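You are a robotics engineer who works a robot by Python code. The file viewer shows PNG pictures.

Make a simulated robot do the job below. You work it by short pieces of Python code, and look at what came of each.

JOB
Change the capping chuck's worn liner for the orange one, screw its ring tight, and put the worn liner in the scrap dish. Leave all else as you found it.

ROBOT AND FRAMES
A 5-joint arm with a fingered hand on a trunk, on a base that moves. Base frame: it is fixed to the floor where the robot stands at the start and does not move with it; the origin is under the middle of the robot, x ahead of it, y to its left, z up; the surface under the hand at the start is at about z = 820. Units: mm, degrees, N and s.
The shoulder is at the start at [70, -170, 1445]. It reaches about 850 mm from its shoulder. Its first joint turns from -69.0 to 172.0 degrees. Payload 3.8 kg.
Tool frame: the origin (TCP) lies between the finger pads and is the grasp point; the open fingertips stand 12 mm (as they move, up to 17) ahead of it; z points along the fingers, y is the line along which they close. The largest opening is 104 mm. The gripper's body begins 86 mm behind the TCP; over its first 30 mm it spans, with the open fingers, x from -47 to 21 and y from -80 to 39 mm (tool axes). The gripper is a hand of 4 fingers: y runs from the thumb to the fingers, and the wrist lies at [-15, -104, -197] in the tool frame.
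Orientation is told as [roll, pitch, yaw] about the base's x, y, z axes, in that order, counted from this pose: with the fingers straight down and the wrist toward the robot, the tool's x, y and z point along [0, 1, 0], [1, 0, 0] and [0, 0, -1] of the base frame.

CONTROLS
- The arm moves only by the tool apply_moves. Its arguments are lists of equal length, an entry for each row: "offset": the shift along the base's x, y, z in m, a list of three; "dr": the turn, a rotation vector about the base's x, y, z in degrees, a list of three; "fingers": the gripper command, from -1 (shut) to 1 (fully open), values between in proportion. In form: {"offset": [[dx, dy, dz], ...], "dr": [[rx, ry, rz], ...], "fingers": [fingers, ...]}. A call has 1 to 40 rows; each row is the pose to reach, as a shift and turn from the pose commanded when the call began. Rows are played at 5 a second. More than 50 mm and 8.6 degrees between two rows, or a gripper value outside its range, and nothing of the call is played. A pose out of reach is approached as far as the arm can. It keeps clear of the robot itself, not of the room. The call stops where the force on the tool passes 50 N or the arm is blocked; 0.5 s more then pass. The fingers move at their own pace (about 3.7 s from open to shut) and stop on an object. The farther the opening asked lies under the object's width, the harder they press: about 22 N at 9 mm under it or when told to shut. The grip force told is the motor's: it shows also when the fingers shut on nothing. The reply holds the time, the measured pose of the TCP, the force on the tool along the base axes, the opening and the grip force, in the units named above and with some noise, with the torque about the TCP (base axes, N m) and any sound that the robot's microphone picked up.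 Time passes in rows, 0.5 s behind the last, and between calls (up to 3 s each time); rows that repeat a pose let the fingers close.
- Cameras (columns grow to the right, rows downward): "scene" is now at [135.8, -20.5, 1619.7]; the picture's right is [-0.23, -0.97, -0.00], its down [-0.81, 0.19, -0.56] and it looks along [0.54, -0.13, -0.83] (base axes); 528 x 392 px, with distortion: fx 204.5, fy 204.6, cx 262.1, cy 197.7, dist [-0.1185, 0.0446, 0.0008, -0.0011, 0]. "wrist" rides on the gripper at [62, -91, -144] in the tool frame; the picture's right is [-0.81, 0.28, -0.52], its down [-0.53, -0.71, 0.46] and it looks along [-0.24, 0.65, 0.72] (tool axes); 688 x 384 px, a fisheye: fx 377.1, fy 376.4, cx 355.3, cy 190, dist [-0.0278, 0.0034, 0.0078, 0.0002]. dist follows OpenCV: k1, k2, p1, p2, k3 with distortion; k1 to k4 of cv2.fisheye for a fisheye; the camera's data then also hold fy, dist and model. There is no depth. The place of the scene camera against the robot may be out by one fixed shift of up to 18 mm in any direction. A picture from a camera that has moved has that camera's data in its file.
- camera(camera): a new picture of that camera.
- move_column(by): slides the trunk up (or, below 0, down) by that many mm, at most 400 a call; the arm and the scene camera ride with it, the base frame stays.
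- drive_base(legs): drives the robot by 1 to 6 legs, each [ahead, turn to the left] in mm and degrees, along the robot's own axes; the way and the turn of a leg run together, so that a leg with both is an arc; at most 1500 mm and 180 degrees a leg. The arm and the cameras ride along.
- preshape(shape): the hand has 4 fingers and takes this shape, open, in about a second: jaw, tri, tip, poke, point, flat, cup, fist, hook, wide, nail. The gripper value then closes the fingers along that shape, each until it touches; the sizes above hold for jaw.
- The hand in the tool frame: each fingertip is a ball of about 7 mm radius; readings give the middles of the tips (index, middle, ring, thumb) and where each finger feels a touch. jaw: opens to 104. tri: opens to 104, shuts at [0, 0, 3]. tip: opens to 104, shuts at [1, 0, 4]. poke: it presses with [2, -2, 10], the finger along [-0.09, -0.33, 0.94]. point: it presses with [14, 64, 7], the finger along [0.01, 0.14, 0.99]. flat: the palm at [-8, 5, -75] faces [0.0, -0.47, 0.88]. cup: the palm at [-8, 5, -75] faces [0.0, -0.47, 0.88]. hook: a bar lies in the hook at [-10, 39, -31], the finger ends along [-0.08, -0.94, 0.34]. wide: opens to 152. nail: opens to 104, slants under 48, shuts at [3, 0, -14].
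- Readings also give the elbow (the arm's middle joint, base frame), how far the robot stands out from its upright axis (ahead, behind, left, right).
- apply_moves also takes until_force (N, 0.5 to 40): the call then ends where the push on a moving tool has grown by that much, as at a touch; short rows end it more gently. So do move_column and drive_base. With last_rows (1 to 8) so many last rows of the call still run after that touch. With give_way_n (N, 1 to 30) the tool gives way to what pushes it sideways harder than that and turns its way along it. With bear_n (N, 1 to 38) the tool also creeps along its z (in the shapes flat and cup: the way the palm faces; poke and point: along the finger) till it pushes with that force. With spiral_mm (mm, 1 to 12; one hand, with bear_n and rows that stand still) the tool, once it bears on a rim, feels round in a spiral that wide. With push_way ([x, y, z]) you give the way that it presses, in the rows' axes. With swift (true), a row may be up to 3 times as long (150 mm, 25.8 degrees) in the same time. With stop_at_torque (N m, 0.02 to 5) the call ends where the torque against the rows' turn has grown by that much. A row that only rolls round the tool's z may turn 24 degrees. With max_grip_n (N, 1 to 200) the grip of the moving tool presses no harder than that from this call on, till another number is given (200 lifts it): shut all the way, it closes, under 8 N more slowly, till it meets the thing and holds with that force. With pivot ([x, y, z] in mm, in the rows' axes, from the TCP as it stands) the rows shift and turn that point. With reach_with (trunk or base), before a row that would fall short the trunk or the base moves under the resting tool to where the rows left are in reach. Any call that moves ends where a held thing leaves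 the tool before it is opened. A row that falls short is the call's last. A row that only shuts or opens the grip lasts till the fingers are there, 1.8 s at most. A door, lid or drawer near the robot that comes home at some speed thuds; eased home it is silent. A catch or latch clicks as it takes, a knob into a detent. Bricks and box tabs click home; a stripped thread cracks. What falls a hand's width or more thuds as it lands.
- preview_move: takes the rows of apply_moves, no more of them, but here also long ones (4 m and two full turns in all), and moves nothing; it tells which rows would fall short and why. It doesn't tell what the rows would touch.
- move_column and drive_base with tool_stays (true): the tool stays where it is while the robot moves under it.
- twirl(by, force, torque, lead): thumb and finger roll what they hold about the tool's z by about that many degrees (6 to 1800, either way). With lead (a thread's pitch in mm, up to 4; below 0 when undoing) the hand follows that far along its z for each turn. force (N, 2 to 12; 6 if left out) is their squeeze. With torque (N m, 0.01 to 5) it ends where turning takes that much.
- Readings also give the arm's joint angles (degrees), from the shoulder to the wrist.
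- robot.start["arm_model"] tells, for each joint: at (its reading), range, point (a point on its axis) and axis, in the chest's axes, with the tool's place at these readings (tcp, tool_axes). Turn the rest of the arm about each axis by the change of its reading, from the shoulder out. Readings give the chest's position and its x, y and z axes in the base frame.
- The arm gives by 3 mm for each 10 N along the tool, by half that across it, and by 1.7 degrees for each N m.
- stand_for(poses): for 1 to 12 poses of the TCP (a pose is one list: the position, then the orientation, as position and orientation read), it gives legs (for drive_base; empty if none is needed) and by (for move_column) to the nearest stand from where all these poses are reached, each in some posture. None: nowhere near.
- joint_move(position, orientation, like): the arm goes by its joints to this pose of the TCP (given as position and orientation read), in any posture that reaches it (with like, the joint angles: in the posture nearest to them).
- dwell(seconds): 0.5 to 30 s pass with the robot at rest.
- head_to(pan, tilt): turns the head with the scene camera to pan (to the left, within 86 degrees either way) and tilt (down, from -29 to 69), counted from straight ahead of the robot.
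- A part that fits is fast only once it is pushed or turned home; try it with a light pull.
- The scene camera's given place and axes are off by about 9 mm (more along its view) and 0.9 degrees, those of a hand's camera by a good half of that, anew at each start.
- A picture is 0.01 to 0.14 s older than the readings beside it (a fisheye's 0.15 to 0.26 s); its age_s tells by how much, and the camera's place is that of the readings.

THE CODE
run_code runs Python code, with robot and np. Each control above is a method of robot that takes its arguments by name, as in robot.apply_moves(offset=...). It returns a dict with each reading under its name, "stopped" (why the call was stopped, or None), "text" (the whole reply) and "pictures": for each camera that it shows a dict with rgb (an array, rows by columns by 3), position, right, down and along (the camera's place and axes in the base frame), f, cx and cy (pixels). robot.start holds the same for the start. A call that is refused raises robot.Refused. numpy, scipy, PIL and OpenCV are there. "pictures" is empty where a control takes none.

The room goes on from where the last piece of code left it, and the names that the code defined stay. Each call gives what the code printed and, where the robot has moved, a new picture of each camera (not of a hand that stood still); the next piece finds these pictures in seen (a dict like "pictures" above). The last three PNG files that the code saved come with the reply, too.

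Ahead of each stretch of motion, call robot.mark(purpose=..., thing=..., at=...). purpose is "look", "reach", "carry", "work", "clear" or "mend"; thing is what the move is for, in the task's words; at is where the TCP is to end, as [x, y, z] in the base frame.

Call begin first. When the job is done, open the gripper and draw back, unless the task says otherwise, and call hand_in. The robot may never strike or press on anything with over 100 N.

Request:
begin()

```text
The code runs in /workdir/runs/start0.
time_s: 0.0
position: [406.0, -480.0, 1028.6]
orientation: [0.0, 0.1, 0.0]
wrist_force: [0.1, -0.2, -0.4]
moment: [0.01, -0.02, 0.01]
gripper_width: 103.8
finger_force: 0.0
shape: jaw
fingertips: [[5.7, 57.9, 3.0], [-11.6, 59.2, 3.1], [-27.7, 59.3, -0.3], [0.1, -58.8, 1.9]]
joint angles: [-53.0, 99.2, 0.0, 98.1, 0.0, -8.1, 99.2]
elbow: [131.0, -502.6, 1454.8]
trunk travel left (down, up): [-897.0, 43.0]
robot x, y, heading: [2.0, 6.3, 0.0]
stands out: [482.0, 272.0, 309.0, 573.0]
chest position: [-0.7, -1.3, 1444.4]
chest axes: [[1.0, 0.0, 0.0], [0.0, 1.0, 0.0003], [0.0, -0.0003, 1.0]]
head pan, tilt: [-13.1, 56.1]
at 0 s; pictures: scene, wrist
```

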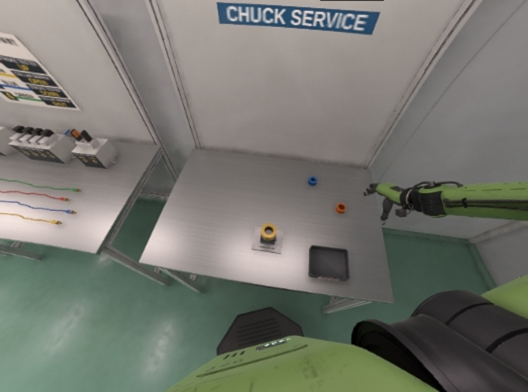

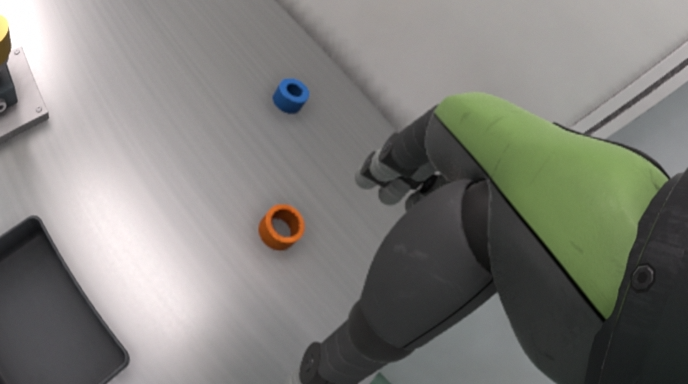

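```python
import numpy as np, cv2
from PIL import Image
s=robot.start
for k,v in s.items():
    if k not in('pictures','text'): print(k,v)
for c,p in s['pictures'].items():
    print(c,{k:(v if k!='rgb' else v.shape) for k,v in p.items()})
def crop(p,box,sc,name):
    im=Image.fromarray(p['rgb']).crop(box); im=im.resize((im.width*sc,im.height*sc),Image.BICUBIC); im.save(name)
crop(s['pictures']['scene'],(220,160,400,300),6,'a.png')
crop(s['pictures']['scene'],(240,210,300,265),16,'b.png')
crop(s['pictures']['scene'],(0,0,528,392),2,'c.png')
```

```text
stopped None
time_s 0.0
position [406.0, -480.0, 1028.6]
orientation [0.0, 0.1, 0.0]
wrist_force [0.1, -0.2, -0.4]
moment [0.01, -0.02, 0.01]
gripper_width 103.8
finger_force 0.0
shape jaw
fingertips [[5.7, 57.9, 3.0], [-11.6, 59.2, 3.1], [-27.7, 59.3, -0.3], [0.1, -58.8, 1.9]]
joint angles [-53.0, 99.2, 0.0, 98.1, 0.0, -8.1, 99.2]
elbow [131.0, -502.6, 1454.8]
trunk travel left (down, up) [-897.0, 43.0]
robot x, y, heading [2.0, 6.3, 0.0]
stands out [482.0, 272.0, 309.0, 573.0]
chest position [-0.7, -1.3, 1444.4]
chest axes [[1.0, 0.0, 0.0], [0.0, 1.0, 0.0003], [0.0, -0.0003, 1.0]]
head pan, tilt [-13.1, 56.1]
arm_model {'at': [-52.97, 99.25, 0.0, 98.12, 0.0, -8.1, 99.24], 'range': [[-66.0, 170.0], [-23.0, 147.0], [0.0, 0.0], [2.0, 144.0], [0.0, 0.0], [-115.0, 115.0], [-172.0, 172.0]], 'point': [[70.0, -100.0, 0.1], [70.0, -169.1, 0.1], [83.0, -269.7, 10.0], [131.4, -504.3, 9.4], [190.1, -520.6, -64.0], [301.5, -493.8, -219.0], [334.6, -493.8, -262.9]], 'axis': [[0.0, -1.0, 0.0003], [-0.6022, 0.0002, 0.7983], [0.0, 0.0, 0.0], [0.788, 0.1609, 0.5943], [0.0, 0.0, 0.0], [0.788, 0.1609, 0.5943], [0.6022, 0.0, -0.7983]], 'slides': [False, False, False, False, False, False, False], 'tcp': [406.1, -478.8, -416.2], 'tool_axes':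 [[-0.0003, 1.0, -0.0002], [1.0, 0.0003, 0.0005], [0.0005, -0.0002, -1.0]]}
scene {'position': array([ 135.8,  -20.5, 1619.7]), 'right': array([-2.262e-01, -9.741e-01, -3.000e-04]), 'down': array([-0.8088,  0.188 , -0.5572]), 'along': array([ 0.5428, -0.1258, -0.8304]), 'f': 204.5, 'cx': 262.1, 'cy': 197.7, 'fy': 204.6, 'dist': array([-0.1185,  0.0446,  0.0008, -0.0011,  0.    ]), 'model': 'radial', 'age_s': 0.12, 'rgb': (392, 528, 3)}
wrist {'position': array([ 314.9, -416.8, 1171.6]), 'right': array([ 0.2739, -0.8105,  0.5177]), 'down': array([-0.7119, -0.5327, -0.4575]), 'along': array([ 0.6465, -0.2433, -0.723 ]), 'f': 377.1, 'cx': 355.3, 'cy': 190.0, 'fy': 376.4, 'dist': array([-0.0278,  0.0034,  0.0078,  0.0002]), 'model': 'fisheye', 'age_s': 0.187, 'rgb': (384, 688, 3)}
at 0 s; pictures: a.png, b.png, c.png
```

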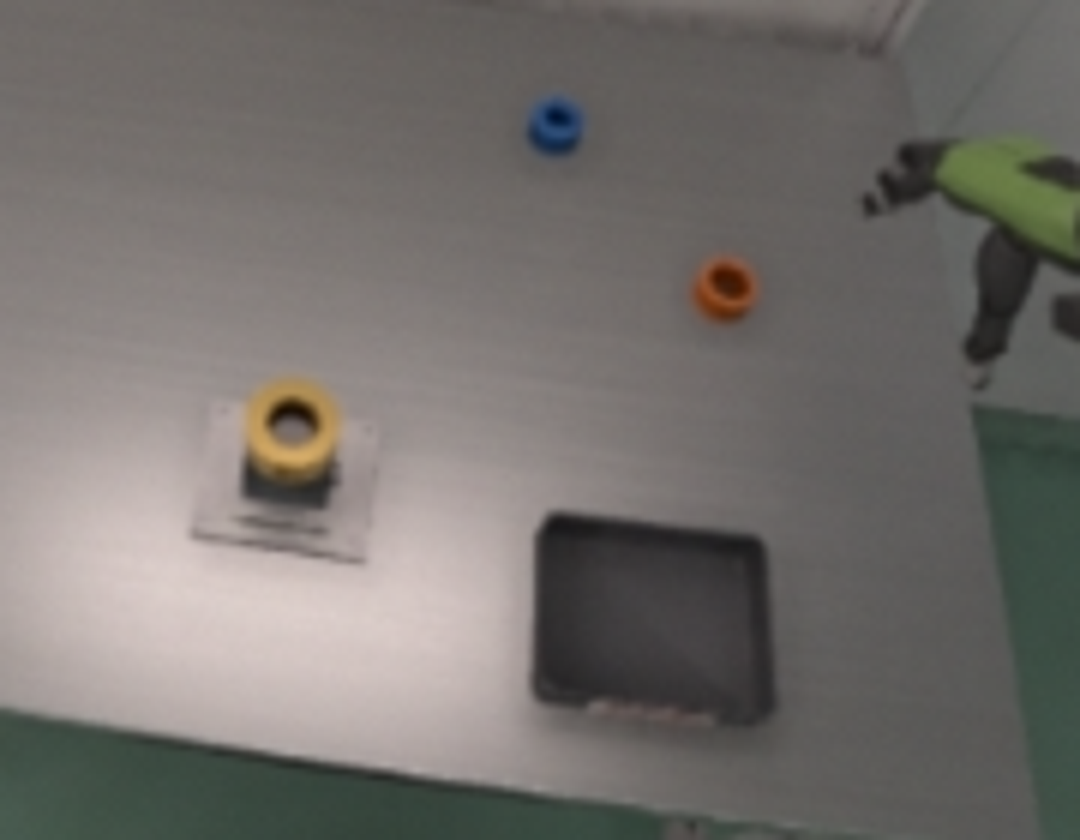

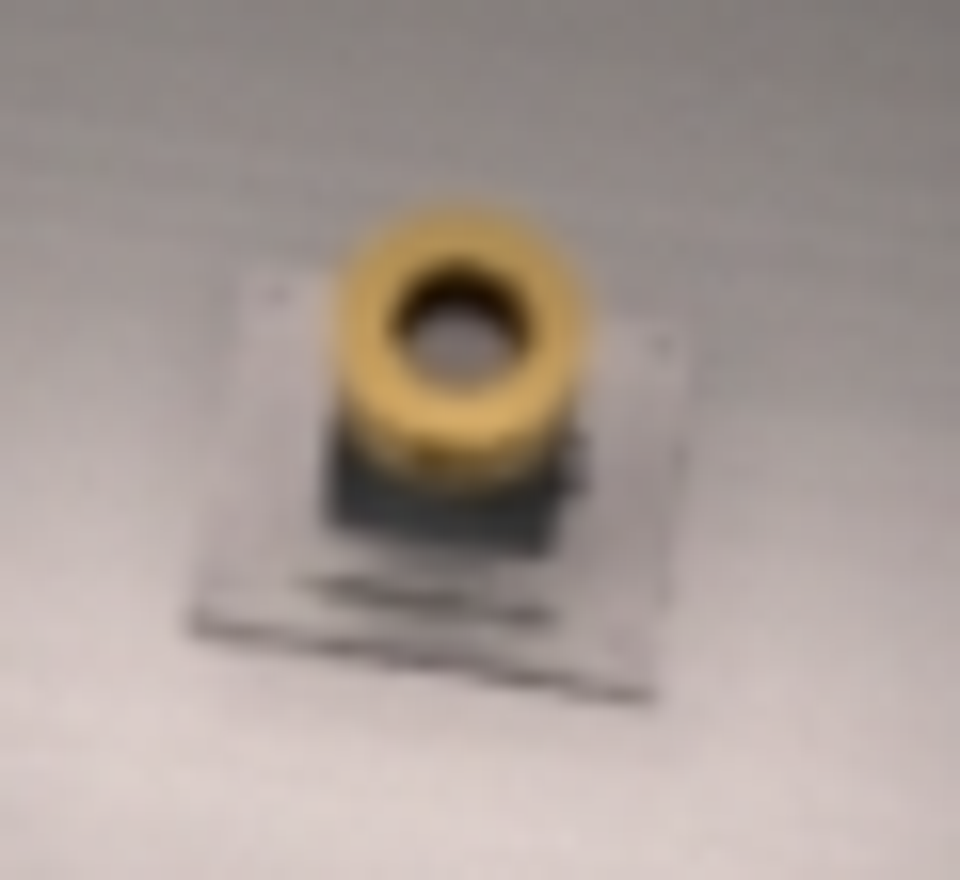

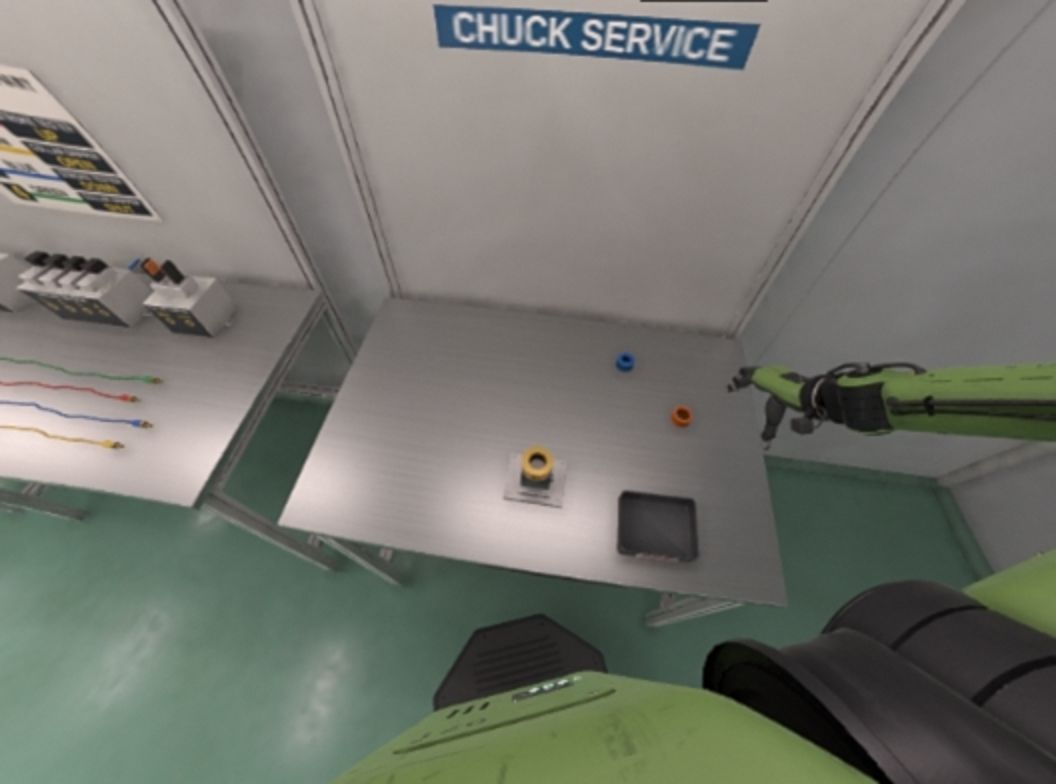

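```python
def Kmat(p): return np.array([[p['f'],0,p['cx']],[0,p['fy'],p['cy']],[0,0,1.]])
def Rcam(p): return np.array([p['right'],p['down'],p['along']]).T
def ray(p,u,v):
    pt=np.array([[[u,v]]],float)
    if p['model']=='fisheye': n=cv2.fisheye.undistortPoints(pt,Kmat(p),np.array(p['dist'],float))[0,0]
    else: n=cv2.undistortPointsIter(pt,Kmat(p),np.array(p['dist'],float),None,None,(3,100,1e-9))[0,0]
    d=Rcam(p)@np.array([n[0],n[1],1.]); return d/np.linalg.norm(d)
def onz(p,u,v,z):
    d=ray(p,u,v); o=np.array(p['position']); return o+d*(z-o[2])/d[2]
def proj(p,P):
    P=np.atleast_2d(np.array(P,float)); c=(P-np.array(p['position']))@Rcam(p)
    if p['model']=='fisheye': q=cv2.fisheye.projectPoints(c.reshape(-1,1,3),np.zeros(3),np.zeros(3),Kmat(p),np.array(p['dist'],float))[0]
    else: q=cv2.projectPoints(c.reshape(-1,1,3),np.zeros(3),np.zeros(3),Kmat(p),np.array(p['dist'],float))[0]
    return q.reshape(-1,2)
def tri(obs):
    A=np.zeros((3,3));b=np.zeros(3)
    for p,u,v in obs:
        d=ray(p,u,v);M=np.eye(3)-np.outer(d,d);A+=M;b+=M@np.array(p['position'])
    X=np.linalg.solve(A,b)
    return X,[np.round(proj(p,X)[0]-[u,v],1) for p,u,v in obs]
def avg(cam,n=6):
    ps=[robot.camera(camera=cam)['pictures'][cam] for i in range(n)]
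    p=dict(ps[-1]); p['rgb']=np.mean([q['rgb'].astype(float) for q in ps],0).round().astype(np.uint8)
    for k in('position','right','down','along'): p[k]=np.mean([q[k] for q in ps],0)
    return p
np.set_printoptions(precision=2,suppress=True)
S0=avg('scene',10);W0=avg('wrist',8)
print('orange top',tri([(S0,341,206.5),(W0,285,221.5)]))
print('blue top',tri([(S0,312.5,179),(W0,293,89.5)]))
for nm,(u,v) in dict(pl1=(251.3,249),pl2=(280.7,253.3),pl3=(283,229.5),pl4=(255,226),d1=(309.5,245),d2=(347.5,249),d3=(349,280),d4=(308.5,276),t1=(140,262),t2=(393,302),t3=(369,169),t4=(194,148)).items(): print(nm,onz(S0,u,v,825))
for z in(860,880,900,920): print(z,onz(S0,268.3,229.7,z),np.linalg.norm(onz(S0,260.2,229.7,z)-onz(S0,276.5,229.7,z)))
crop(S0,(240,210,300,265),16,'b.png');crop(W0,(0,0,688,384),2,'a.png');crop(W0,(0,0,100,160),6,'c.png')
```

```text
orange top (array([ 508.25, -465.7 ,  859.72]), [array([ 0. , -0.1]), array([-0.3,  0.3])])
blue top (array([ 684.87, -397.52,  855.24]), [array([-0.1,  0.3]), array([ 1. , -0.5])])
pl1 [422.72 -42.26 825.  ]
pl2 [ 378.43 -152.86  825.  ]
pl3 [ 476.58 -190.69  825.  ]
pl4 [519.81 -78.18 825.  ]
d1 [ 384.22 -277.37  825.  ]
d2 [ 329.36 -425.1   825.  ]
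d3 [ 214.14 -377.71  825.  ]
d4 [ 267.47 -231.63  825.  ]
t1 [463.63 407.01 825.  ]
t2 [  98.75 -504.93  825.  ]
t3 [ 706.23 -742.36  825.  ]
t4 [1077.18  161.06  825.  ]
860 [ 474.41 -124.76  860.  ] 66.19692622616085
880 [ 465.5  -122.02  880.  ] 64.45421393904329
900 [ 456.58 -119.27  900.  ] 62.71150165192572
920 [ 447.67 -116.53  920.  ] 60.96878936480817
at 0 s; pictures: b.png, a.png, c.png
```

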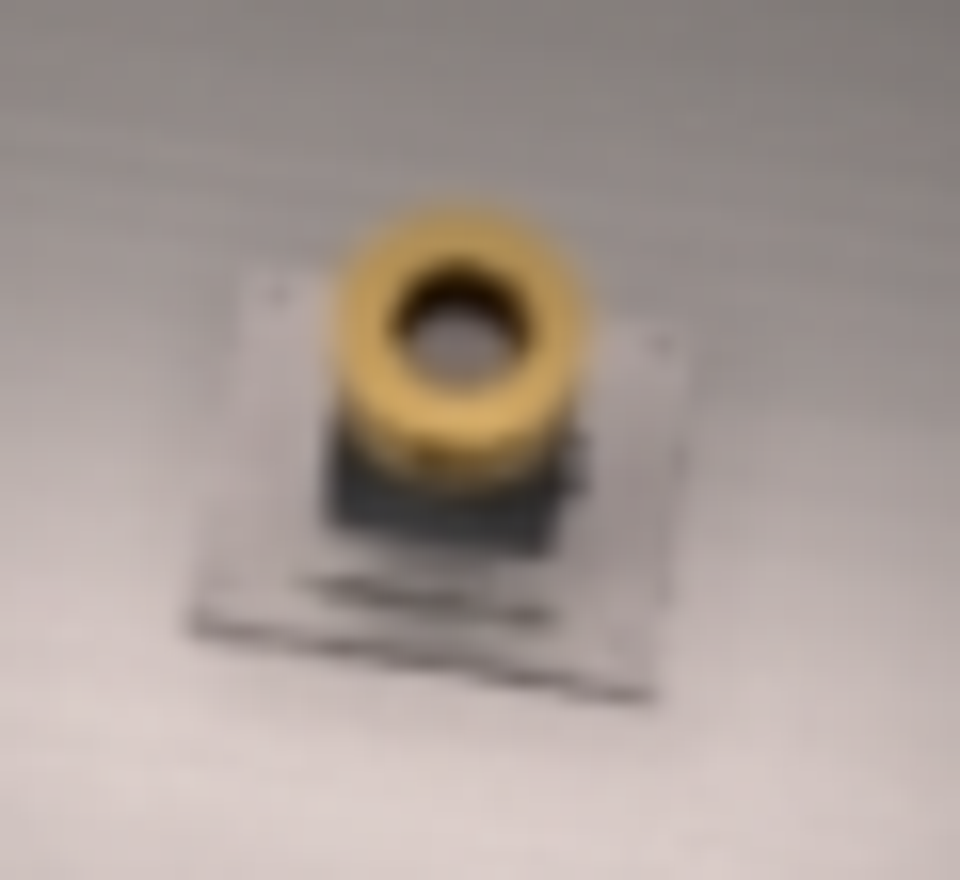

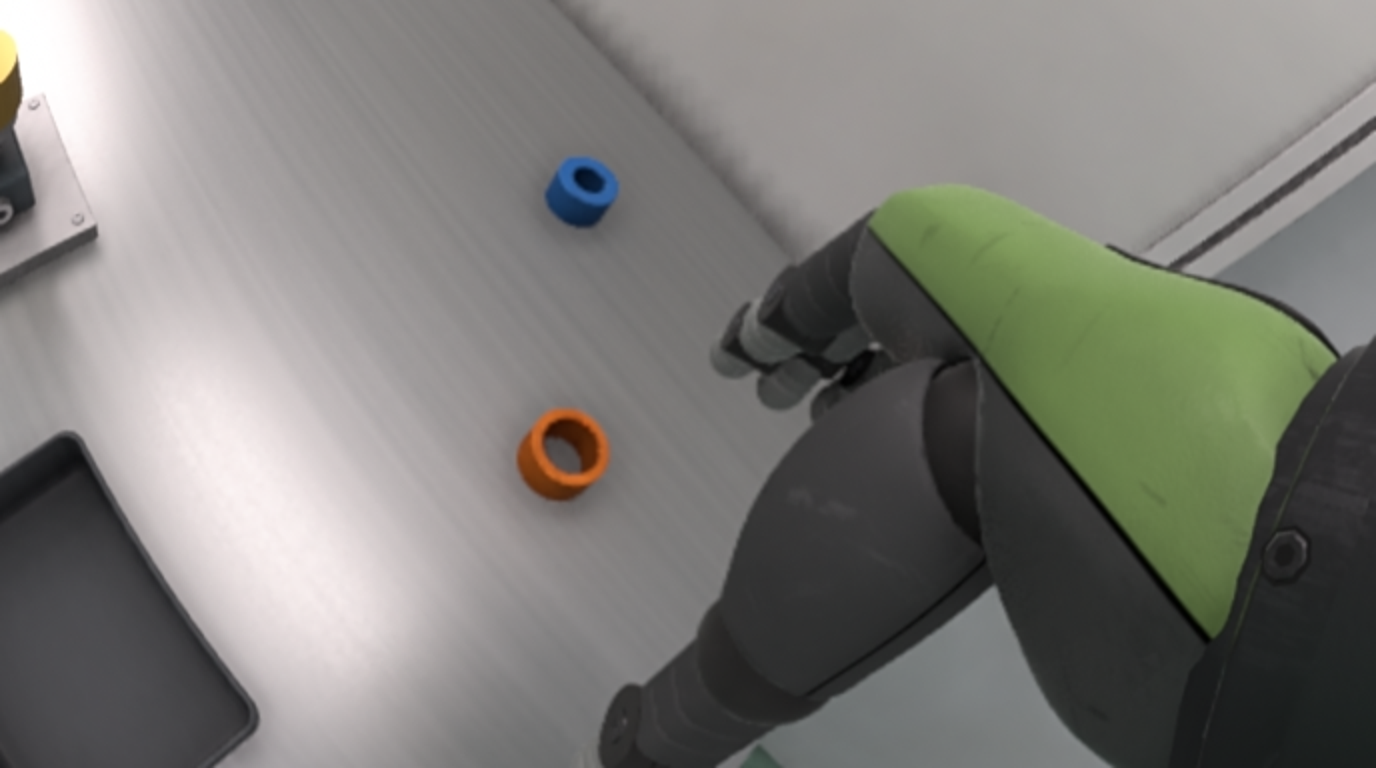

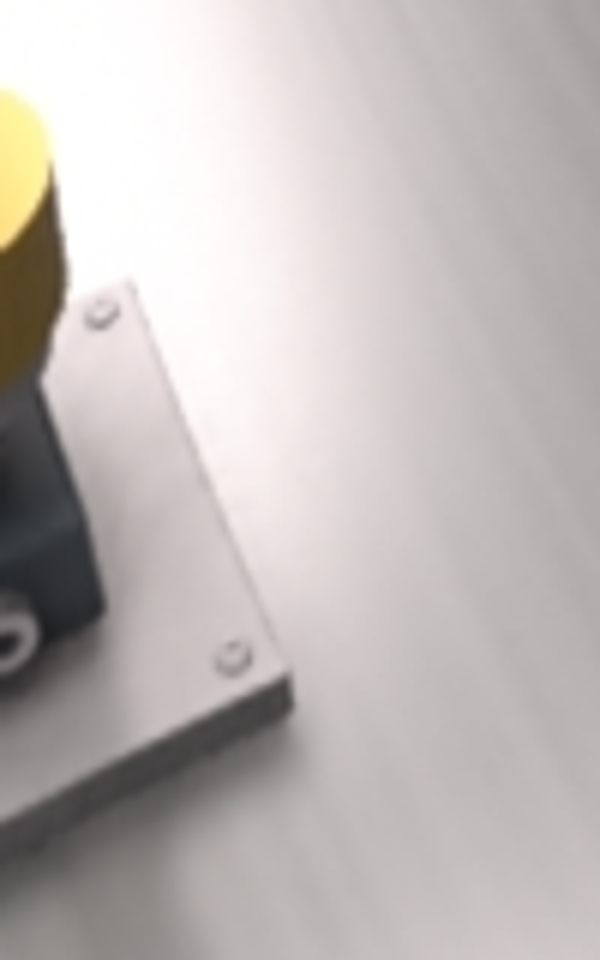

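```python
from scipy.spatial.transform import Rotation as Rot
from scipy.optimize import least_squares
AM=s['arm_model']
R0=np.array([[0,1,0],[1,0,0],[0,0,-1.]]).T
def Rtool(o): return Rot.from_euler('xyz',o,degrees=True).as_matrix()@R0
idx=[0,1,3,5,6]
def fk(q5):
    R=np.eye(3);t=np.zeros(3)
    for j,q in zip(idx,q5):
        a=np.array(AM['axis'][j]);a=a/np.linalg.norm(a);pt=np.array(AM['point'][j])
        Rj=Rot.from_rotvec(a*np.radians(q-AM['at'][j])).as_matrix()
        t=t+R@(pt-Rj@pt);R=R@Rj
    return R@np.array(AM['tcp'])+t, R@np.array(AM['tool_axes']).T
lo=np.array([AM['range'][j][0] for j in idx]+[1444.4-897]);hi=np.array([AM['range'][j][1] for j in idx]+[1444.4+43])
def ik(P,o,q0=None):
    Rt=Rtool(o)
    if q0 is None:q0=np.array([AM['at'][j] for j in idx]+[1444.])
    def f(q):
        p,R=fk(q[:5]);p=p+[-0.7,-1.3,q[5]]
        return np.r_[p-P,Rot.from_matrix(R@Rt.T).as_rotvec()*300]
    r=least_squares(f,np.clip(q0,lo+.01,hi-.01),bounds=(lo,hi));return r.x,np.linalg.norm(r.fun)
for nm,P in dict(ring=[448,-117,910],orange=[510,-466,840],dish=[300,-328,850]).items():
    print(nm)
    for sg in(1,-1):
        q=None
        for yaw in range(0,101,10):
            q,e=ik(np.array(P),[0,0,sg*yaw],q);print(sg*yaw,q,round(e,1))
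            if e>30:break
p0=np.array(s['position'])
for yaw in(-40,-20,0,20,40,60,80):
    r=robot.preview_move(offset=[list((np.array([448,-117,910])-p0)/1000)],dr=[[0,0,yaw]],fingers=[1]);print(yaw,r['text'])
```

```text
ring
0 [ -34.    147.    144.    -35.66  150.3  1129.84] 91.8
0 [ -34.    147.    144.    -35.66  150.3  1129.84] 91.8
orange
0 [ -52.99  120.72   91.62   -1.6   120.73 1176.6 ] 0.0
10 [ -50.07  119.06   88.68    8.21  111.23 1159.4 ] 0.0
20 [ -48.07  118.74   84.98   18.62  103.23 1140.65] 0.0
30 [ -46.57  119.52   80.71   29.55   96.37 1117.81] 0.0
40 [ -45.26  121.22   75.86   41.06   90.38 1088.57] 0.0
50 [ -43.8   123.79   70.18   53.54   85.24 1049.04] 0.0
60 [-41.06 127.81  62.16  69.14  81.79 981.78] 0.0
70 [-39.84 131.16  55.96  81.11  76.67 933.24] 8.7
80 [-42.64 132.61  53.85  86.2   67.78 939.46] 17.7
90 [-46.3  134.59  50.6   91.79  58.61 945.09] 23.4
100 [-50.86 136.96  46.    97.89  49.15 950.43] 25.4
0 [ -52.99  120.72   91.62   -1.6   120.73 1176.6 ] 0.0
-10 [ -57.48  124.01   93.38  -10.61  132.25 1196.14] 0.0
-20 [ -64.61  129.33   93.07  -18.48  146.58 1224.8 ] 0.0
-30 [ -66.    128.96   94.62  -23.83  154.56 1231.45] 22.1
-40 [ -66.    127.17   96.57  -28.17  160.79 1232.53] 49.1
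dish
0 [ -53.     76.71  130.69  -40.67   76.72 1282.4 ] 0.0
10 [ -54.54   79.49  126.76  -30.64   71.43 1291.14] 0.0
20 [ -56.1    83.36  123.29  -21.31   67.01 1295.32] 0.0
30 [ -57.59   87.72  120.13  -12.58   62.86 1296.39] 0.0
40 [ -59.01   92.36  117.2    -4.4    58.74 1295.22] 0.0
50 [ -60.41   97.16  114.47    3.24   54.5  1292.53] 0.0
60 [ -61.84  102.08  111.91   10.32   50.06 1288.99] 0.0
70 [ -63.37  107.09  109.5    16.79   45.38 1285.32] 0.0
80 [ -65.09  112.17  107.21   22.6    40.39 1282.33] 0.0
90 [ -66.    117.28  105.24   28.07   35.8  1275.42] 7.4
100 [ -66.    122.54  103.72   33.38   31.86 1263.63] 21.7
0 [ -53.     76.71  130.69  -40.67   76.72 1282.4 ] 0.0
-10 [ -52.02   76.89  135.48  -51.62   84.84 1265.9 ] 0.0
-20 [ -53.83   85.89  141.49  -63.38  102.02 1238.01] 0.0
-30 [ -63.54  109.2   144.    -72.4   135.04 1226.34] 3.3
-40 [ -66.    110.15  144.    -76.1   144.92 1228.86] 18.3
-50 [ -66.    105.69  144.    -78.36  148.98 1230.58] 40.6
-40 would fall short: row 1 (row 1: the arm can't take that pose from this posture; short by 380.0 mm and 40.0 degrees; no clear posture reaches the last pose from here; with reach_with the robot looks for a place from which the rows are in reach)
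fingertips at the last pose, as now bent (base frame): [[496.0, -149.0, 907.0], [486.0, -162.0, 906.0], [475.0, -176.0, 910.0], [403.0, -78.0, 908.0]]
-20 would fall short: row 1 (row 1: the arm can't take that pose from this posture; short by 381.0 mm and 20.0 degrees; no clear posture reaches the last pose from here; with reach_with the robot looks for a place from which the rows are in reach)
fingertips at the last pose, as now bent (base frame): [[505.0, -130.0, 907.0], [500.0, -147.0, 906.0], [494.0, -163.0, 910.0], [393.0, -96.0, 908.0]]
0 would fall short: row 1 (row 1: the arm can't take that pose from this posture; short by 382.0 mm and 0.0 degrees; no clear posture reaches the last pose from here; it does with the tool turned by [0.0, -30.0, 0.0] degrees about the base axes; with reach_with the robot looks for a place from which the rows are in reach)
fingertips at the last pose, as now bent (base frame): [[506.0, -110.0, 907.0], [507.0, -127.0, 906.0], [507.0, -144.0, 910.0], [389.0, -116.0, 908.0]]
20 would fall short: row 1 (row 1: the arm can't take that pose from this posture; short by 382.0 mm and 20.0 degrees; no clear posture reaches the last pose from here; with reach_with the robot looks for a place from which the rows are in reach)
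fingertips at the last pose, as now bent (base frame): [[501.0, -91.0, 907.0], [507.0, -106.0, 906.0], [513.0, -122.0, 910.0], [393.0, -136.0, 908.0]]
40 would fall short: row 1 (row 1: the arm can't take that pose from this posture; short by 382.0 mm and 40.0 degrees; no clear posture reaches the last pose from here; it does with the tool turned by [-23.0, -19.0, 0.0] degrees about the base axes; with reach_with the robot looks for a place from which the rows are in reach)
fingertips at the last pose, as now bent (base frame): [[489.0, -74.0, 907.0], [500.0, -87.0, 906.0], [511.0, -100.0, 910.0], [403.0, -154.0, 908.0]]
60 would fall short: row 1 (row 1: the arm can't take that pose from this posture; short by 382.0 mm and 59.0 degrees; no clear posture reaches the last pose from here; with reach_with the robot looks for a place from which the rows are in reach)
fingertips at the last pose, as now bent (base frame): [[472.0, -63.0, 907.0], [487.0, -71.0, 906.0], [502.0, -79.0, 910.0], [419.0, -167.0, 908.0]]
80 would fall short: row 1 (row 1: the arm can't take that pose from this posture; short by 381.0 mm and 79.0 degrees; no clear posture reaches the last pose from here; with reach_with the robot looks for a place from which the rows are in reach)
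fingertips at the last pose, as now bent (base frame): [[452.0, -58.0, 907.0], [469.0, -60.0, 906.0], [486.0, -63.0, 910.0], [438.0, -174.0, 908.0]]
at 0 s; pictures: scene, wrist
```

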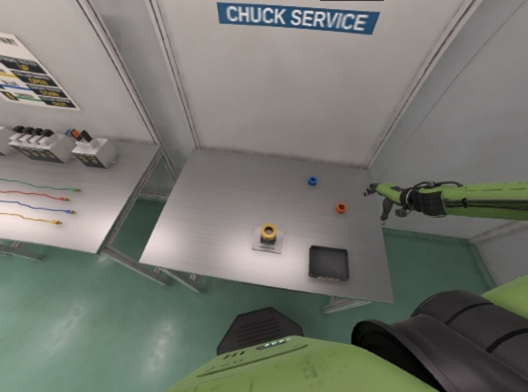

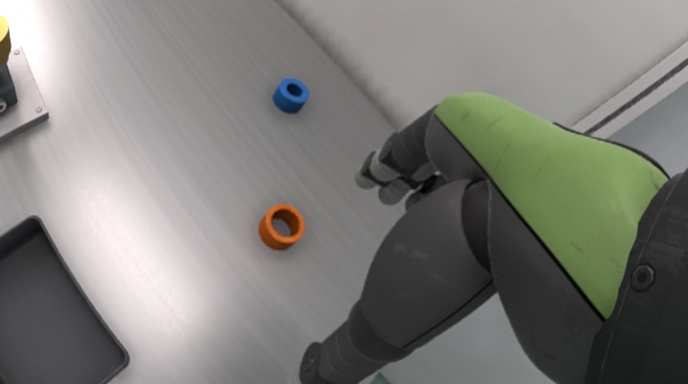

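```python
AX=[np.array(AM['axis'][j])/np.linalg.norm(AM['axis'][j]) for j in idx];PT=[np.array(AM['point'][j]) for j in idx];AT=[AM['at'][j] for j in idx]
KX=[np.array([[0,-a[2],a[1]],[a[2],0,-a[0]],[-a[1],a[0],0]]) for a in AX];K2=[k@k for k in KX];I3=np.eye(3)
TCP0=np.array(AM['tcp']);TA0=np.array(AM['tool_axes']).T
def fk(q5,full=False):
    R=I3;t=np.zeros(3);pts=[]
    for i in range(5):
        a=np.radians(q5[i]-AT[i]);Rj=I3+np.sin(a)*KX[i]+(1-np.cos(a))*K2[i]
        pts.append((R@PT[i]+t,R@AX[i]))
        t=t+R@(PT[i]-Rj@PT[i]);R=R@Rj
    if full:return R@TCP0+t,R@TA0,pts
    return R@TCP0+t,R@TA0
def ik(P,o,q0=None,it=60):
    Rt=Rtool(o);q=np.array(AT+[1300.]) if q0 is None else np.array(q0,float)
    for k in range(it):
        p,R,pts=fk(q,True);E=Rt@R.T
        w=cv2.Rodrigues(E)[0].ravel()
        e=np.r_[P-p-[0,0,q[5]],w*300]
        if np.linalg.norm(e)<.02:break
        J=np.zeros((6,6));J[2,5]=300
        for i,(pt,a) in enumerate(pts):
            d=p-pt;J[:3,i]=(a[1]*d[2]-a[2]*d[1],a[2]*d[0]-a[0]*d[2],a[0]*d[1]-a[1]*d[0]);J[3:,i]=a*300
        dq=np.linalg.solve(J.T@J+30*np.eye(6),J.T@e);dq*=min(1,.4/np.abs(dq).max())
        q=np.clip(q+np.r_[np.degrees(dq[:5]),dq[5]*300],lo,hi)
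    return q,np.linalg.norm(e)
import time;t0=time.time()
yaws=list(range(-75,106,15))
print('            '+' '.join('%4d'%y for y in yaws))
for rad in(460,560,690):
  for b in range(-20,-101,-10):
    P=np.array([rad*np.cos(np.radians(b)),rad*np.sin(np.radians(b)),900]);out=[]
    for y in yaws:
        q,e=ik(P,[0,0,y],it=30);out.append('%4d'%(q[5]-900) if e<.5 else '   .')
    print('%4d %4d   '%(rad,b),' '.join(out))
print(time.time()-t0)
print(robot.stand_for(poses=[[448,-117,910,0,0,40],[448,-117,910,0,0,80]]))
print(robot.stand_for(poses=[[448,-117,910,0,0,40],[448,-117,910,0,0,80],[510,-466,840,0,0,20],[300,-328,850,0,0,30]]))
```

```text
-75  -60  -45  -30  -15    0   15   30   45   60   75   90  105
 460  -20       .    .    .    .    .    .    .    .    .    .    .    .    .
 460  -30       .    .    .    .    .  311  296  299  299  289  269  233    .
 460  -40       .    .    .    .  357  363  381  392  394  390  383  376  375
 460  -50       .    .    .  396  443  458  463  461  456  449  443    .    .
 460  -60     454  435    .    .    .  544  524  510  497    .    .    .    .
 460  -70       .    .    .    .    .    .  566  542    .    .    .    .    .
 460  -80       .    .    .    .    .    .    .    .    .    .    .    .    .
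 460  -90       .    .    .    .    .    .    .    .    .    .    .    .    .
 460 -100       .    .    .    .    .    .    .    .    .    .    .    .    .
 560  -20       .    .    .    .    .    .    .    .    .    .    .    .    .
 560  -30       .    .    .    .    .  320  285  262  233  178    .    .    .
 560  -40       .    .    .    .  384  370  369  365  355  340  322  307  306
 560  -50       .    .    .  425  432  441  442  435  424  411  399  394    .
 560  -60       .    .  476  514  518  511  499  484  467  453    .    .    .
 560  -70     564    .    .    .    .  561  536  513  492    .    .    .    .
 560  -80       .    .    .    .    .    .  555  526    .    .    .    .    .
 560  -90       .    .    .    .    .    .  557    .    .    .    .    .    .
 560 -100       .    .    .    .    .  583  543    .    .    .    .    .    .
 690  -20       .    .    .    .    .    .    .    .    .    .    .    .    .
 690  -30       .    .    .    .    .  271  183    .    .    .    .    .    .
 690  -40       .    .    .    .  365  323  291  253  195    .    .    .    .
 690  -50       .    .    .    .  396  382  365  340  306  265  217  165    .
 690  -60       .    .    .  452  449  437  417  389  357  323  292    .    .
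 690  -70       .    .  506  510  498  475  445  411  375  340    .    .    .
 690  -80       .  570  573  553  523  487  447  404  362    .    .    .    .
 690  -90       .    .    .  552  510  462  410  353    .    .    .    .    .
 690 -100       .    .    .    .    .    .    .    .    .    .    .    .    .
0.7841668128967285
{'stopped': None, 'text': 'legs: None\nby: None', 'legs': None, 'by': None, 'pictures': {}}
{'stopped': None, 'text': 'legs: None\nby: None', 'legs': None, 'by': None, 'pictures': {}}
at 0 s; pictures: scene, wrist
```

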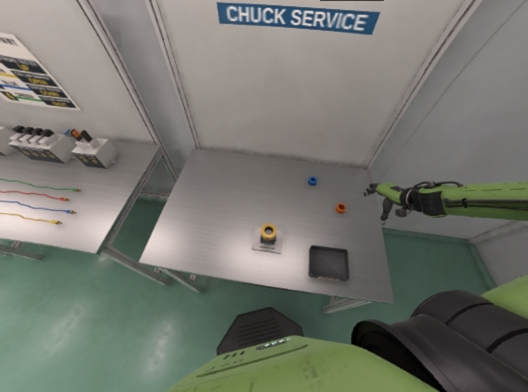

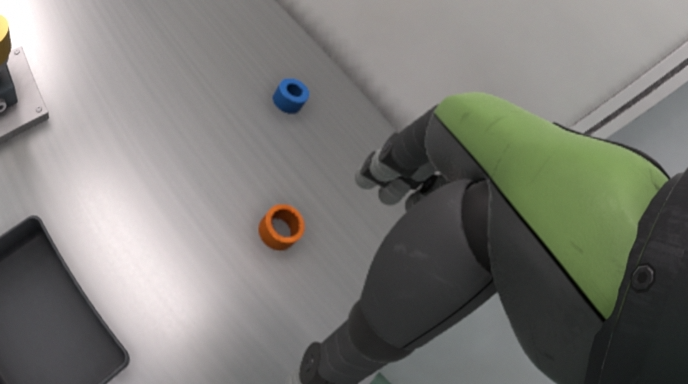

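```python
for off,dr in [([0,0,-.03],0),([0,0,-.06],0),([0,0,-.1],0),([0,0,-.15],0),([0,0,-.25],0),([0,0,0],30),([0,0,0],60),([0,0,0],-20),([-.064,.172,0],0),([-.064,.172,0],45),([-.064,.172,0],90),([-.064,.172,0],105),([-.064,.172,0],-15)]:
    r=robot.preview_move(offset=[off],dr=[[0,0,dr]],fingers=[1]);print(off,dr,ik(p0+np.array(off)*1000,[0,0,dr]),r['text'].split('\n')[0])
print({k:v for k,v in r.items() if k!='pictures'})
for ps in ([[448,-117,910,0,0,40]],[[448,-117,910,0,0,70]],[[448,-117,910,0,0,0]],[[510,-466,840,0,0,20]],[[300,-328,850,0,0,30]]):
    print(ps,robot.stand_for(poses=ps)['text'])
```

```text
[0, 0, -0.03] 0 (array([ -53.  ,   99.23,   97.88,   -7.86,   99.24, 1414.94]), np.float64(3.729376318322375e-05)) would fall short: row 1 (row 1: the arm can't take that pose from this posture; short by 29.0 mm and 0.0 degrees; no clear posture reaches the last pose from here; with reach_with the robot looks for a place from which the rows are in reach)
[0, 0, -0.06] 0 (array([ -53.  ,   99.23,   97.88,   -7.86,   99.24, 1384.94]), np.float64(2.9918025872088848e-05)) would fall short: row 1 (row 1: the arm can't take that pose from this posture; short by 59.0 mm and 0.0 degrees; no clear posture reaches the last pose from here; with reach_with the robot looks for a place from which the rows are in reach)
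[0, 0, -0.1] 0 (array([ -53.  ,   99.23,   97.88,   -7.86,   99.25, 1344.92]), np.float64(0.016077518298718046)) would fall short: row 1 (row 1: the arm can't take that pose from this posture; short by 99.0 mm and 0.0 degrees; the last pose is in reach with the trunk moved by -100.0 mm; with reach_with the robot looks for a place from which the rows are in reach)
[0, 0, -0.15] 0 (array([ -53.  ,   99.23,   97.88,   -7.86,   99.24, 1294.95]), np.float64(0.0048318912570528855)) would fall short: row 1 (row 1: the arm can't take that pose from this posture; short by 149.0 mm and 0.0 degrees; the last pose is in reach with the trunk moved by -150.0 mm; with reach_with the robot looks for a place from which the rows are in reach)
[0, 0, -0.25] 0 (array([ -53.  ,   99.23,   97.88,   -7.86,   99.24, 1194.94]), np.float64(4.082523532851617e-05)) would fall short: row 1 (row 1: the arm can't take that pose from this posture; short by 249.0 mm and 0.0 degrees; the last pose is in reach with the trunk moved by -250.0 mm; with reach_with the robot looks for a place from which the rows are in reach)
[0, 0, 0] 30 (array([ -52.92,  102.32,   86.81,   21.15,   78.19, 1424.22]), np.float64(0.0029303639398922704)) would fall short: row 1 (row 1: the arm can't take that pose from this posture; short by 2.0 mm and 23.0 degrees; no clear posture reaches the last pose from here; it does with the tool turned by [-8.0, 13.0, 0.0] degrees about the base axes; with reach_with the robot looks for a place from which the rows are in reach)
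[0, 0, 0] 60 (array([ -55.79,  111.  ,   75.78,   48.17,   60.69, 1383.17]), np.float64(0.015601702821853292)) would fall short: row 1 (row 1: the arm can't take that pose from this posture; short by 2.0 mm and 52.0 degrees; no clear posture reaches the last pose from here; with reach_with the robot looks for a place from which the rows are in reach)
[0, 0, 0] -20 (array([ -58.02,  105.4 ,  103.97,  -26.28,  121.96, 1448.01]), np.float64(0.008987636305664497)) every row is in reach
[-0.064, 0.172, 0] 0 (array([ -53.  ,   98.67,  136.18,  -46.16,   98.68, 1409.08]), np.float64(0.00042077102150551174)) would fall short: row 1 (row 1: the arm can't take that pose from this posture; short by 172.0 mm and 0.0 degrees; no clear posture reaches the last pose from here; it does with the tool turned by [21.0, 21.0, 0.0] degrees about the base axes; with reach_with the robot looks for a place from which the rows are in reach)
[-0.064, 0.172, 0] 45 (array([ -55.58,  103.27,  118.7 ,   -2.76,   66.09, 1437.19]), np.float64(0.0007454511497927137)) would fall short: row 1 (row 1: the arm can't take that pose from this posture; short by 163.0 mm and 40.0 degrees; no clear posture reaches the last pose from here; it does with the tool turned by [-11.0, 11.0, 0.0] degrees about the base axes; with reach_with the robot looks for a place from which the rows are in reach)
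[-0.064, 0.172, 0] 90 (array([ -61.02,  122.73,  106.15,   29.56,   42.62, 1421.21]), np.float64(0.0001317510107262383)) would fall short: row 1 (row 1: the arm can't take that pose from this posture; short by 100.0 mm and 49.0 degrees; no clear posture reaches the last pose from here; it does with the tool turned by [-11.0, -11.0, 0.0] degrees about the base axes; with reach_with the robot looks for a place from which the rows are in reach)
[-0.064, 0.172, 0] 105 (array([ -64.29,  129.93,  102.42,   36.91,   33.54, 1421.87]), np.float64(0.000668898200819818)) would fall short: row 1 (row 1: the arm can't take that pose from this posture; short by 122.0 mm and 70.0 degrees; no clear posture reaches the last pose from here; it does with the tool turned by [-15.0, -26.0, 0.0] degrees about the base axes; with reach_with the robot looks for a place from which the rows are in reach)
[-0.064, 0.172, 0] -15 (array([ -57.71,  112.61,  141.34,  -61.04,  124.99, 1391.93]), np.float64(0.00011223363305155433)) would fall short: row 1 (row 1: the arm can't take that pose from this posture; short by 172.0 mm and 14.0 degrees; no clear posture reaches the last pose from here; with reach_with the robot looks for a place from which the rows are in reach)
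{'stopped': None, 'text': "would fall short: row 1 (row 1: the arm can't take that pose from this posture; short by 172.0 mm and 14.0 degrees; no clear posture reaches the last pose from here; with reach_with the robot looks for a place from which the rows are in reach)\nfingertips at the last pose, as now bent (base frame): [[400.0, -316.0, 1025.0], [396.0, -333.0, 1024.0], [392.0, -349.0, 1028.0], [285.0, -292.0, 1026.0]]", 'would fall short': "row 1 (row 1: the arm can't take that pose from this posture; short by 172.0 mm and 14.0 degrees; no clear posture reaches the last pose from here; with reach_with the robot looks for a place from which the rows are in reach)", 'fingertips at the last pose, as now bent (base frame)': [[400.0, -316.0, 1025.0], [396.0, -333.0, 1024.0], [392.0, -349.0, 1028.0], [285.0, -292.0, 1026.0]]}
[[448, -117, 910, 0, 0, 40]] legs: [[0.0, -90.0], [-75.0, 0.0], [0.0, 90.0]]
by: -400.0
[[448, -117, 910, 0, 0, 70]] legs: [[75.0, 0.0], [0.0, 15.0]]
by: -200.0
[[448, -117, 910, 0, 0, 0]] legs: [[0.0, 15.0]]
by: -100.0
[[510, -466, 840, 0, 0, 20]] legs: [[0.0, 26.6], [167.7, 0.0], [0.0, -41.6]]
by: -300.0
[[300, -328, 850, 0, 0, 30]] legs: [[-75.0, 0.0]]
by: -200.0
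at 0 s; pictures: scene, wrist
```

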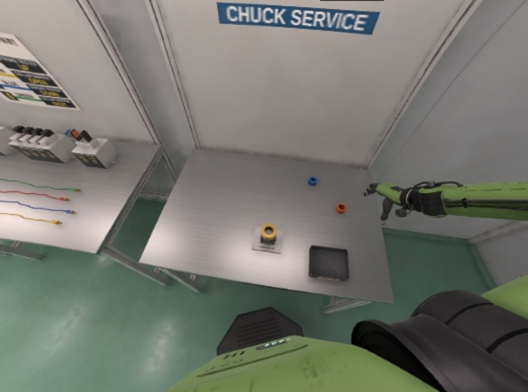

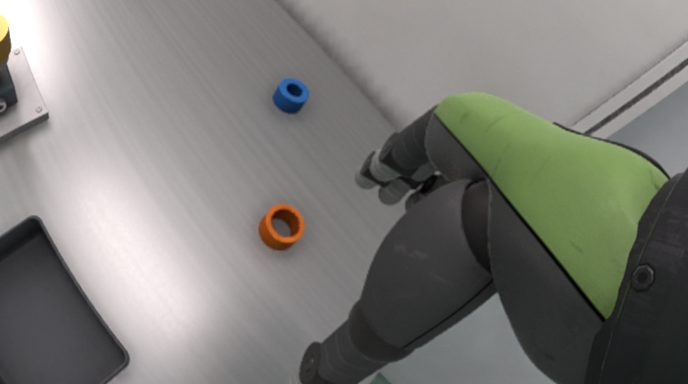

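```python
def ikt(P,yaw,cz,q0=None,it=60):
    """5 joints, trunk fixed at cz: exact position and yaw, least tilt (robot frame)"""
    Rt=Rtool([0,0,yaw]);q=(ik(P,[0,0,yaw])[0][:5] if q0 is None else np.array(q0[:5],float))
    Wt=np.array([1,1,1,10,10,300.])
    for k in range(it):
        p,R,pts=fk(q,True);w=cv2.Rodrigues(Rt@R.T)[0].ravel()
        e=np.r_[P-p-[0,0,cz],w]*Wt;J=np.zeros((6,5))
        for i,(pt,a) in enumerate(pts):J[:3,i]=np.cross(a,p-pt);J[3:,i]=a
        J*=Wt[:,None];dq=np.linalg.solve(J.T@J+1e-3*np.eye(5),J.T@e);m=np.abs(dq).max()
        q=np.clip(q+np.degrees(dq*min(1,.2/m)),lo[:5],hi[:5])
        if m<1e-5:break
    return q,np.degrees(-w),np.linalg.norm(e[:3])
def rz(a): return Rot.from_euler('z',a,degrees=True).as_matrix()
yaws=list(range(-10,111,10))
print('        ',' '.join('%4d'%y for y in yaws))
for turn in(20,23,26,29,32,35):
  for nm,P in dict(ring=[448,-117,900],orng=[510,-466,900],dish=[315,-310,900]).items():
    Pl=rz(-turn)@np.array(P);out=[]
    for y in yaws:
        q,e=ik(Pl,[0,0,y]);out.append('%4d'%(q[5]-900) if e<.5 else '   .')
    print('%3d'%turn,nm,' '.join(out))
turn=28;Pl=rz(-turn)@np.array([448,-117,900.])
for y in yaws: print(y,ikt(Pl,y,900+404))
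```

```text
-10    0   10   20   30   40   50   60   70   80   90  100  110
 20 ring  346  330  332  339  345  348  347  343  336  328  319  311  308
 20 orng  458  448  434  416  396  374  351  328  307    .    .    .    .
 20 dish    .  578  556  540  528    .    .    .    .    .    .    .    .
 23 ring  348  347  356  366  372  375  374  370  365  359  353  350  350
 23 orng  472  460  444  425  403  381  357  334    .    .    .    .    .
 23 dish    .    .  569  551  537    .    .    .    .    .    .    .    .
 26 ring  359  369  382  391  397  398  397  394  389  384  380  379  382
 26 orng  485  470  452  431  408  385  361  338    .    .    .    .    .
 26 dish    .    .  580  560  545    .    .    .    .    .    .    .    .
 29 ring  379  395  408  416  419  419  417  414  409  405  403  403    .
 29 orng  495  478  457  435  411  386  361    .    .    .    .    .    .
 29 dish    .    .    .  568    .    .    .    .    .    .    .    .    .
 32 ring  408  424  434  439  440  438  435  431  427  423  422    .    .
 32 orng  503  483  460  436  411  385  359    .    .    .    .    .    .
 32 dish    .    .    .  575    .    .    .    .    .    .    .    .    .
 35 ring  445  454  459  460  458  455  451  447  442    .    .    .    .
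 35 orng  508  486  461  435  408  380    .    .    .    .    .    .    .
 35 dish    .    .    .  580    .    .    .    .    .    .    .    .    .
-10 (array([-65.49, 124.19, 133.09, -51.02, 132.1 ]), array([-0.68,  7.63, -0.  ]), np.float64(0.04419277389868324))
0 (array([-49.1 ,  80.99, 130.91, -37.46,  83.75]), array([ 4.37, -4.36,  0.  ]), np.float64(0.08885764392603365))
10 (array([-52.53,  92.13, 129.04, -31.49,  85.29]), array([ 1.91, -0.47,  0.  ]), np.float64(0.04231089458449284))
20 (array([-53.77,  96.79, 128.35, -28.41,  79.24]), array([-2.48, -0.01, -0.  ]), np.float64(0.06039734378255426))
30 (array([-54.59,  99.92, 127.93, -25.9 ,  71.55]), array([-6.8, -1.1, -0. ]), np.float64(0.17938179223473222))
40 (array([-53.47,  96.17, 127.37, -21.97,  58.35]), array([-9.63, -0.29,  0.24]), np.float64(3.717016356275508))
50 (array([-55.94, 104.57, 111.6 ,  12.54,  66.79]), array([5.99, 2.94, 0.  ]), np.float64(0.18264702757278486))
60 (array([-57.12, 108.37, 111.36,  14.37,  59.09]), array([2.37, 1.07, 0.  ]), np.float64(0.06684019176461055))
70 (array([-58.68, 113.08, 110.5 ,  17.09,  52.67]), array([-0.33, -0.14, -0.  ]), np.float64(0.008246154032599725))
80 (array([-60.48, 118.14, 108.94,  20.89,  46.98]), array([-2.  , -0.79, -0.  ]), np.float64(0.04169971528868559))
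90 (array([-62.43, 123.12, 106.74,  25.66,  41.43]), array([-2.63, -1.07,  0.  ]), np.float64(0.046583791536059724))
100 (array([-64.55, 127.85, 103.98,  31.24,  35.68]), array([-2.29, -0.99,  0.  ]), np.float64(0.035161256911286125))
110 (array([-66.  , 132.28, 100.66,  37.55,  29.53]), array([-1.01, -1.34,  0.  ]), np.float64(7.373100833479598))
at 0 s; pictures: none, as the robot has not moved
```

```python
ys=np.arange(-20,116,5)
for tol in(4,8):
  print('tol',tol)
  for rad in(420,440,463,490,520,560,600):
    out=[]
    for b in(-35,-38,-41,-44,-47,-50):
        P=np.array([rad*np.cos(np.radians(b)),rad*np.sin(np.radians(b)),900]);h=[]
        for y in ys:
            q,e=ik(P,[0,0,y],it=25);h.append(q[5]-900 if e<.5 else np.nan)
        h=np.array(h);best=(0,0,0)
        for i in range(len(ys)):
            for j in range(i+1,len(ys)):
                if np.ptp(h[i:j+1])<=tol and ys[j]-ys[i]>best[0]:best=(ys[j]-ys[i],ys[i],ys[j])
        out.append('%3d(%3d..%3d)'%best)
    print(rad,' '.join(out))
# self clearance in the robot's own frame, by preview, at the present trunk height
for turn in(26,):
  Pl=rz(-turn)@np.array([448,-117,900.])
  for yaw in (0,20,45,70,100):
    offs=[];drs=[]
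    for a in np.linspace(0,1,21)[1:]:
        P=p0+(Pl-p0)*a;q,e=ik(P,[0,0,yaw*a]);P[2]+=1444.4-q[5];offs.append(list((P-p0)/1000));drs.append([0,0,yaw*a])
    print(yaw,P,robot.preview_move(offset=offs,dr=drs,fingers=[1]*20)['text'].split('\n')[0])
```

```text
tol 4
420  25( 40.. 65)  30( 40.. 70)  35( 35.. 70)  35( 30.. 65)  35( 20.. 55)  40( -5.. 35)
440  25( 35.. 60)  30( 35.. 65)  30( 30.. 60)  35( 25.. 60)  35( 15.. 50)  35(  0.. 35)
463  25( 30.. 55)  25( 30.. 55)  30( 25.. 55)  30( 20.. 50)  30( 15.. 45)  30(  5.. 35)
490  30( 20.. 50)  25( 25.. 50)  30( 20.. 50)  30( 15.. 45)  30( 10.. 40)  25(  5.. 30)
520  30(  5.. 35)  30( 10.. 40)  25( 15.. 40)  30( 10.. 40)  25( 10.. 35)  30(  0.. 30)
560   5( 10.. 15)  15(  5.. 20)  30(-10.. 20)  30(  0.. 30)  25(  0.. 25)  25( -5.. 20)
600   0(  0..  0)   5( 10.. 15)  10( 95..105)  15( -5.. 10)  30(-20.. 10)  30(-15.. 15)
tol 8
420  40( 35.. 75)  45( 35.. 80)  50( 30.. 80)  60( 20.. 80)  60( 10.. 70)  55( -5.. 50)
440  40( 30.. 70)  40( 30.. 70)  50( 25.. 75)  50( 20.. 70)  50( 10.. 60)  60(-10.. 50)
463  40( 25.. 65)  40( 25.. 65)  45( 20.. 65)  45( 15.. 60)  45( 10.. 55)  50( -5.. 45)
490  60( -5.. 55)  40( 15.. 55)  40( 15.. 55)  45( 10.. 55)  45(  5.. 50)  40(  0.. 40)
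520  35(  0.. 35)  55(-10.. 45)  45(  5.. 50)  40(  5.. 45)  40(  0.. 40)  40( -5.. 35)
560  10(  5.. 15)  25(  0.. 25)  40(-10.. 30)  55(-20.. 35)  45(-10.. 35)  40(-10.. 30)
600   5(  5.. 10)  15( 95..110)  15(  0.. 15)  25(-10.. 15)  40(-20.. 20)  40(-20.. 20)
0 [ 351.37 -301.55 1074.79] every row is in reach
20 [ 351.37 -301.55 1052.68] every row is in reach
45 [ 351.37 -301.55 1046.03] every row is in reach
70 [ 351.37 -301.55 1055.  ] every row is in reach
100 [ 351.37 -301.55 1064.71] every row is in reach
at 0 s; pictures: scene, wrist
```

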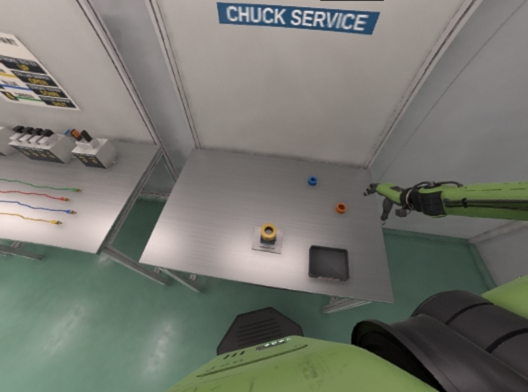

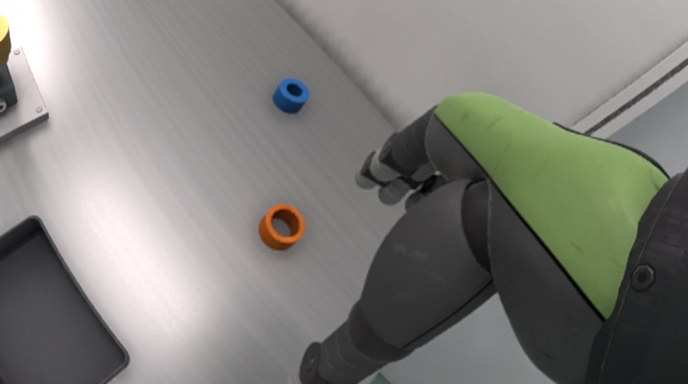

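```python
LOG=[]
def show(r,full=False):
    LOG.append(r)
    if full: print(r['text']);return r
    print({k:r.get(k) for k in('stopped','time_s','position','orientation','wrist_force','moment','gripper_width','finger_force','chest position')})
    for k in r:
        if k not in s and k not in('text','pictures'):print('  ',k,':',r[k])
    return r
robot.mark(purpose='reach',thing="the chuck's ring",at=[448,-117,915])
r=show(robot.drive_base(legs=[[0,27]]),True)
r=show(robot.head_to(pan=-48,tilt=60),True)
```

```text
time_s: 1.9
position: [578.6, -243.7, 1028.6]
orientation: [0.0, 0.0, 26.9]
wrist_force: [-0.4, -0.3, 0.0]
moment: [0.02, 0.01, 0.0]
gripper_width: 103.8
finger_force: 0.1
shape: jaw
fingertips: [[5.7, 57.9, 3.0], [-11.6, 59.2, 3.1], [-27.7, 59.3, -0.3], [0.1, -58.8, 1.9]]
joint angles: [-53.0, 99.3, 0.0, 98.1, 0.0, -8.1, 99.3]
elbow: [346.1, -391.2, 1452.4]
trunk travel left (down, up): [-897.0, 43.0]
robot x, y, heading: [1.5, 0.7, 27.0]
stands out: [482.0, 272.0, 309.0, 573.0]
chest position: [-0.0, -1.1, 1445.5]
chest axes: [[0.8919, 0.4523, 0.0005], [-0.4523, 0.8919, 0.0007], [-0.0001, -0.0009, 1.0]]
head pan, tilt: [-13.1, 56.1]
time_s: 3.3
position: [578.8, -243.2, 1028.6]
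orientation: [-0.1, 0.0, 26.9]
wrist_force: [0.2, -0.5, -0.4]
moment: [0.02, 0.0, -0.05]
gripper_width: 103.8
finger_force: 0.0
shape: jaw
fingertips: [[5.7, 57.9, 3.0], [-11.6, 59.2, 3.1], [-27.7, 59.3, -0.3], [0.1, -58.8, 1.9]]
joint angles: [-53.0, 99.3, 0.0, 98.1, 0.0, -8.1, 99.3]
elbow: [344.9, -391.4, 1454.3]
trunk travel left (down, up): [-897.0, 43.0]
robot x, y, heading: [1.5, 0.8, 27.0]
stands out: [482.0, 272.0, 309.0, 573.0]
chest position: [0.9, -1.8, 1444.5]
chest axes: [[0.8921, 0.4518, -0.0001], [-0.4518, 0.8921, 0.0003], [0.0002, -0.0002, 1.0]]
head pan, tilt: [-48.0, 60.1]
at 3 s; pictures: scene, wrist
```

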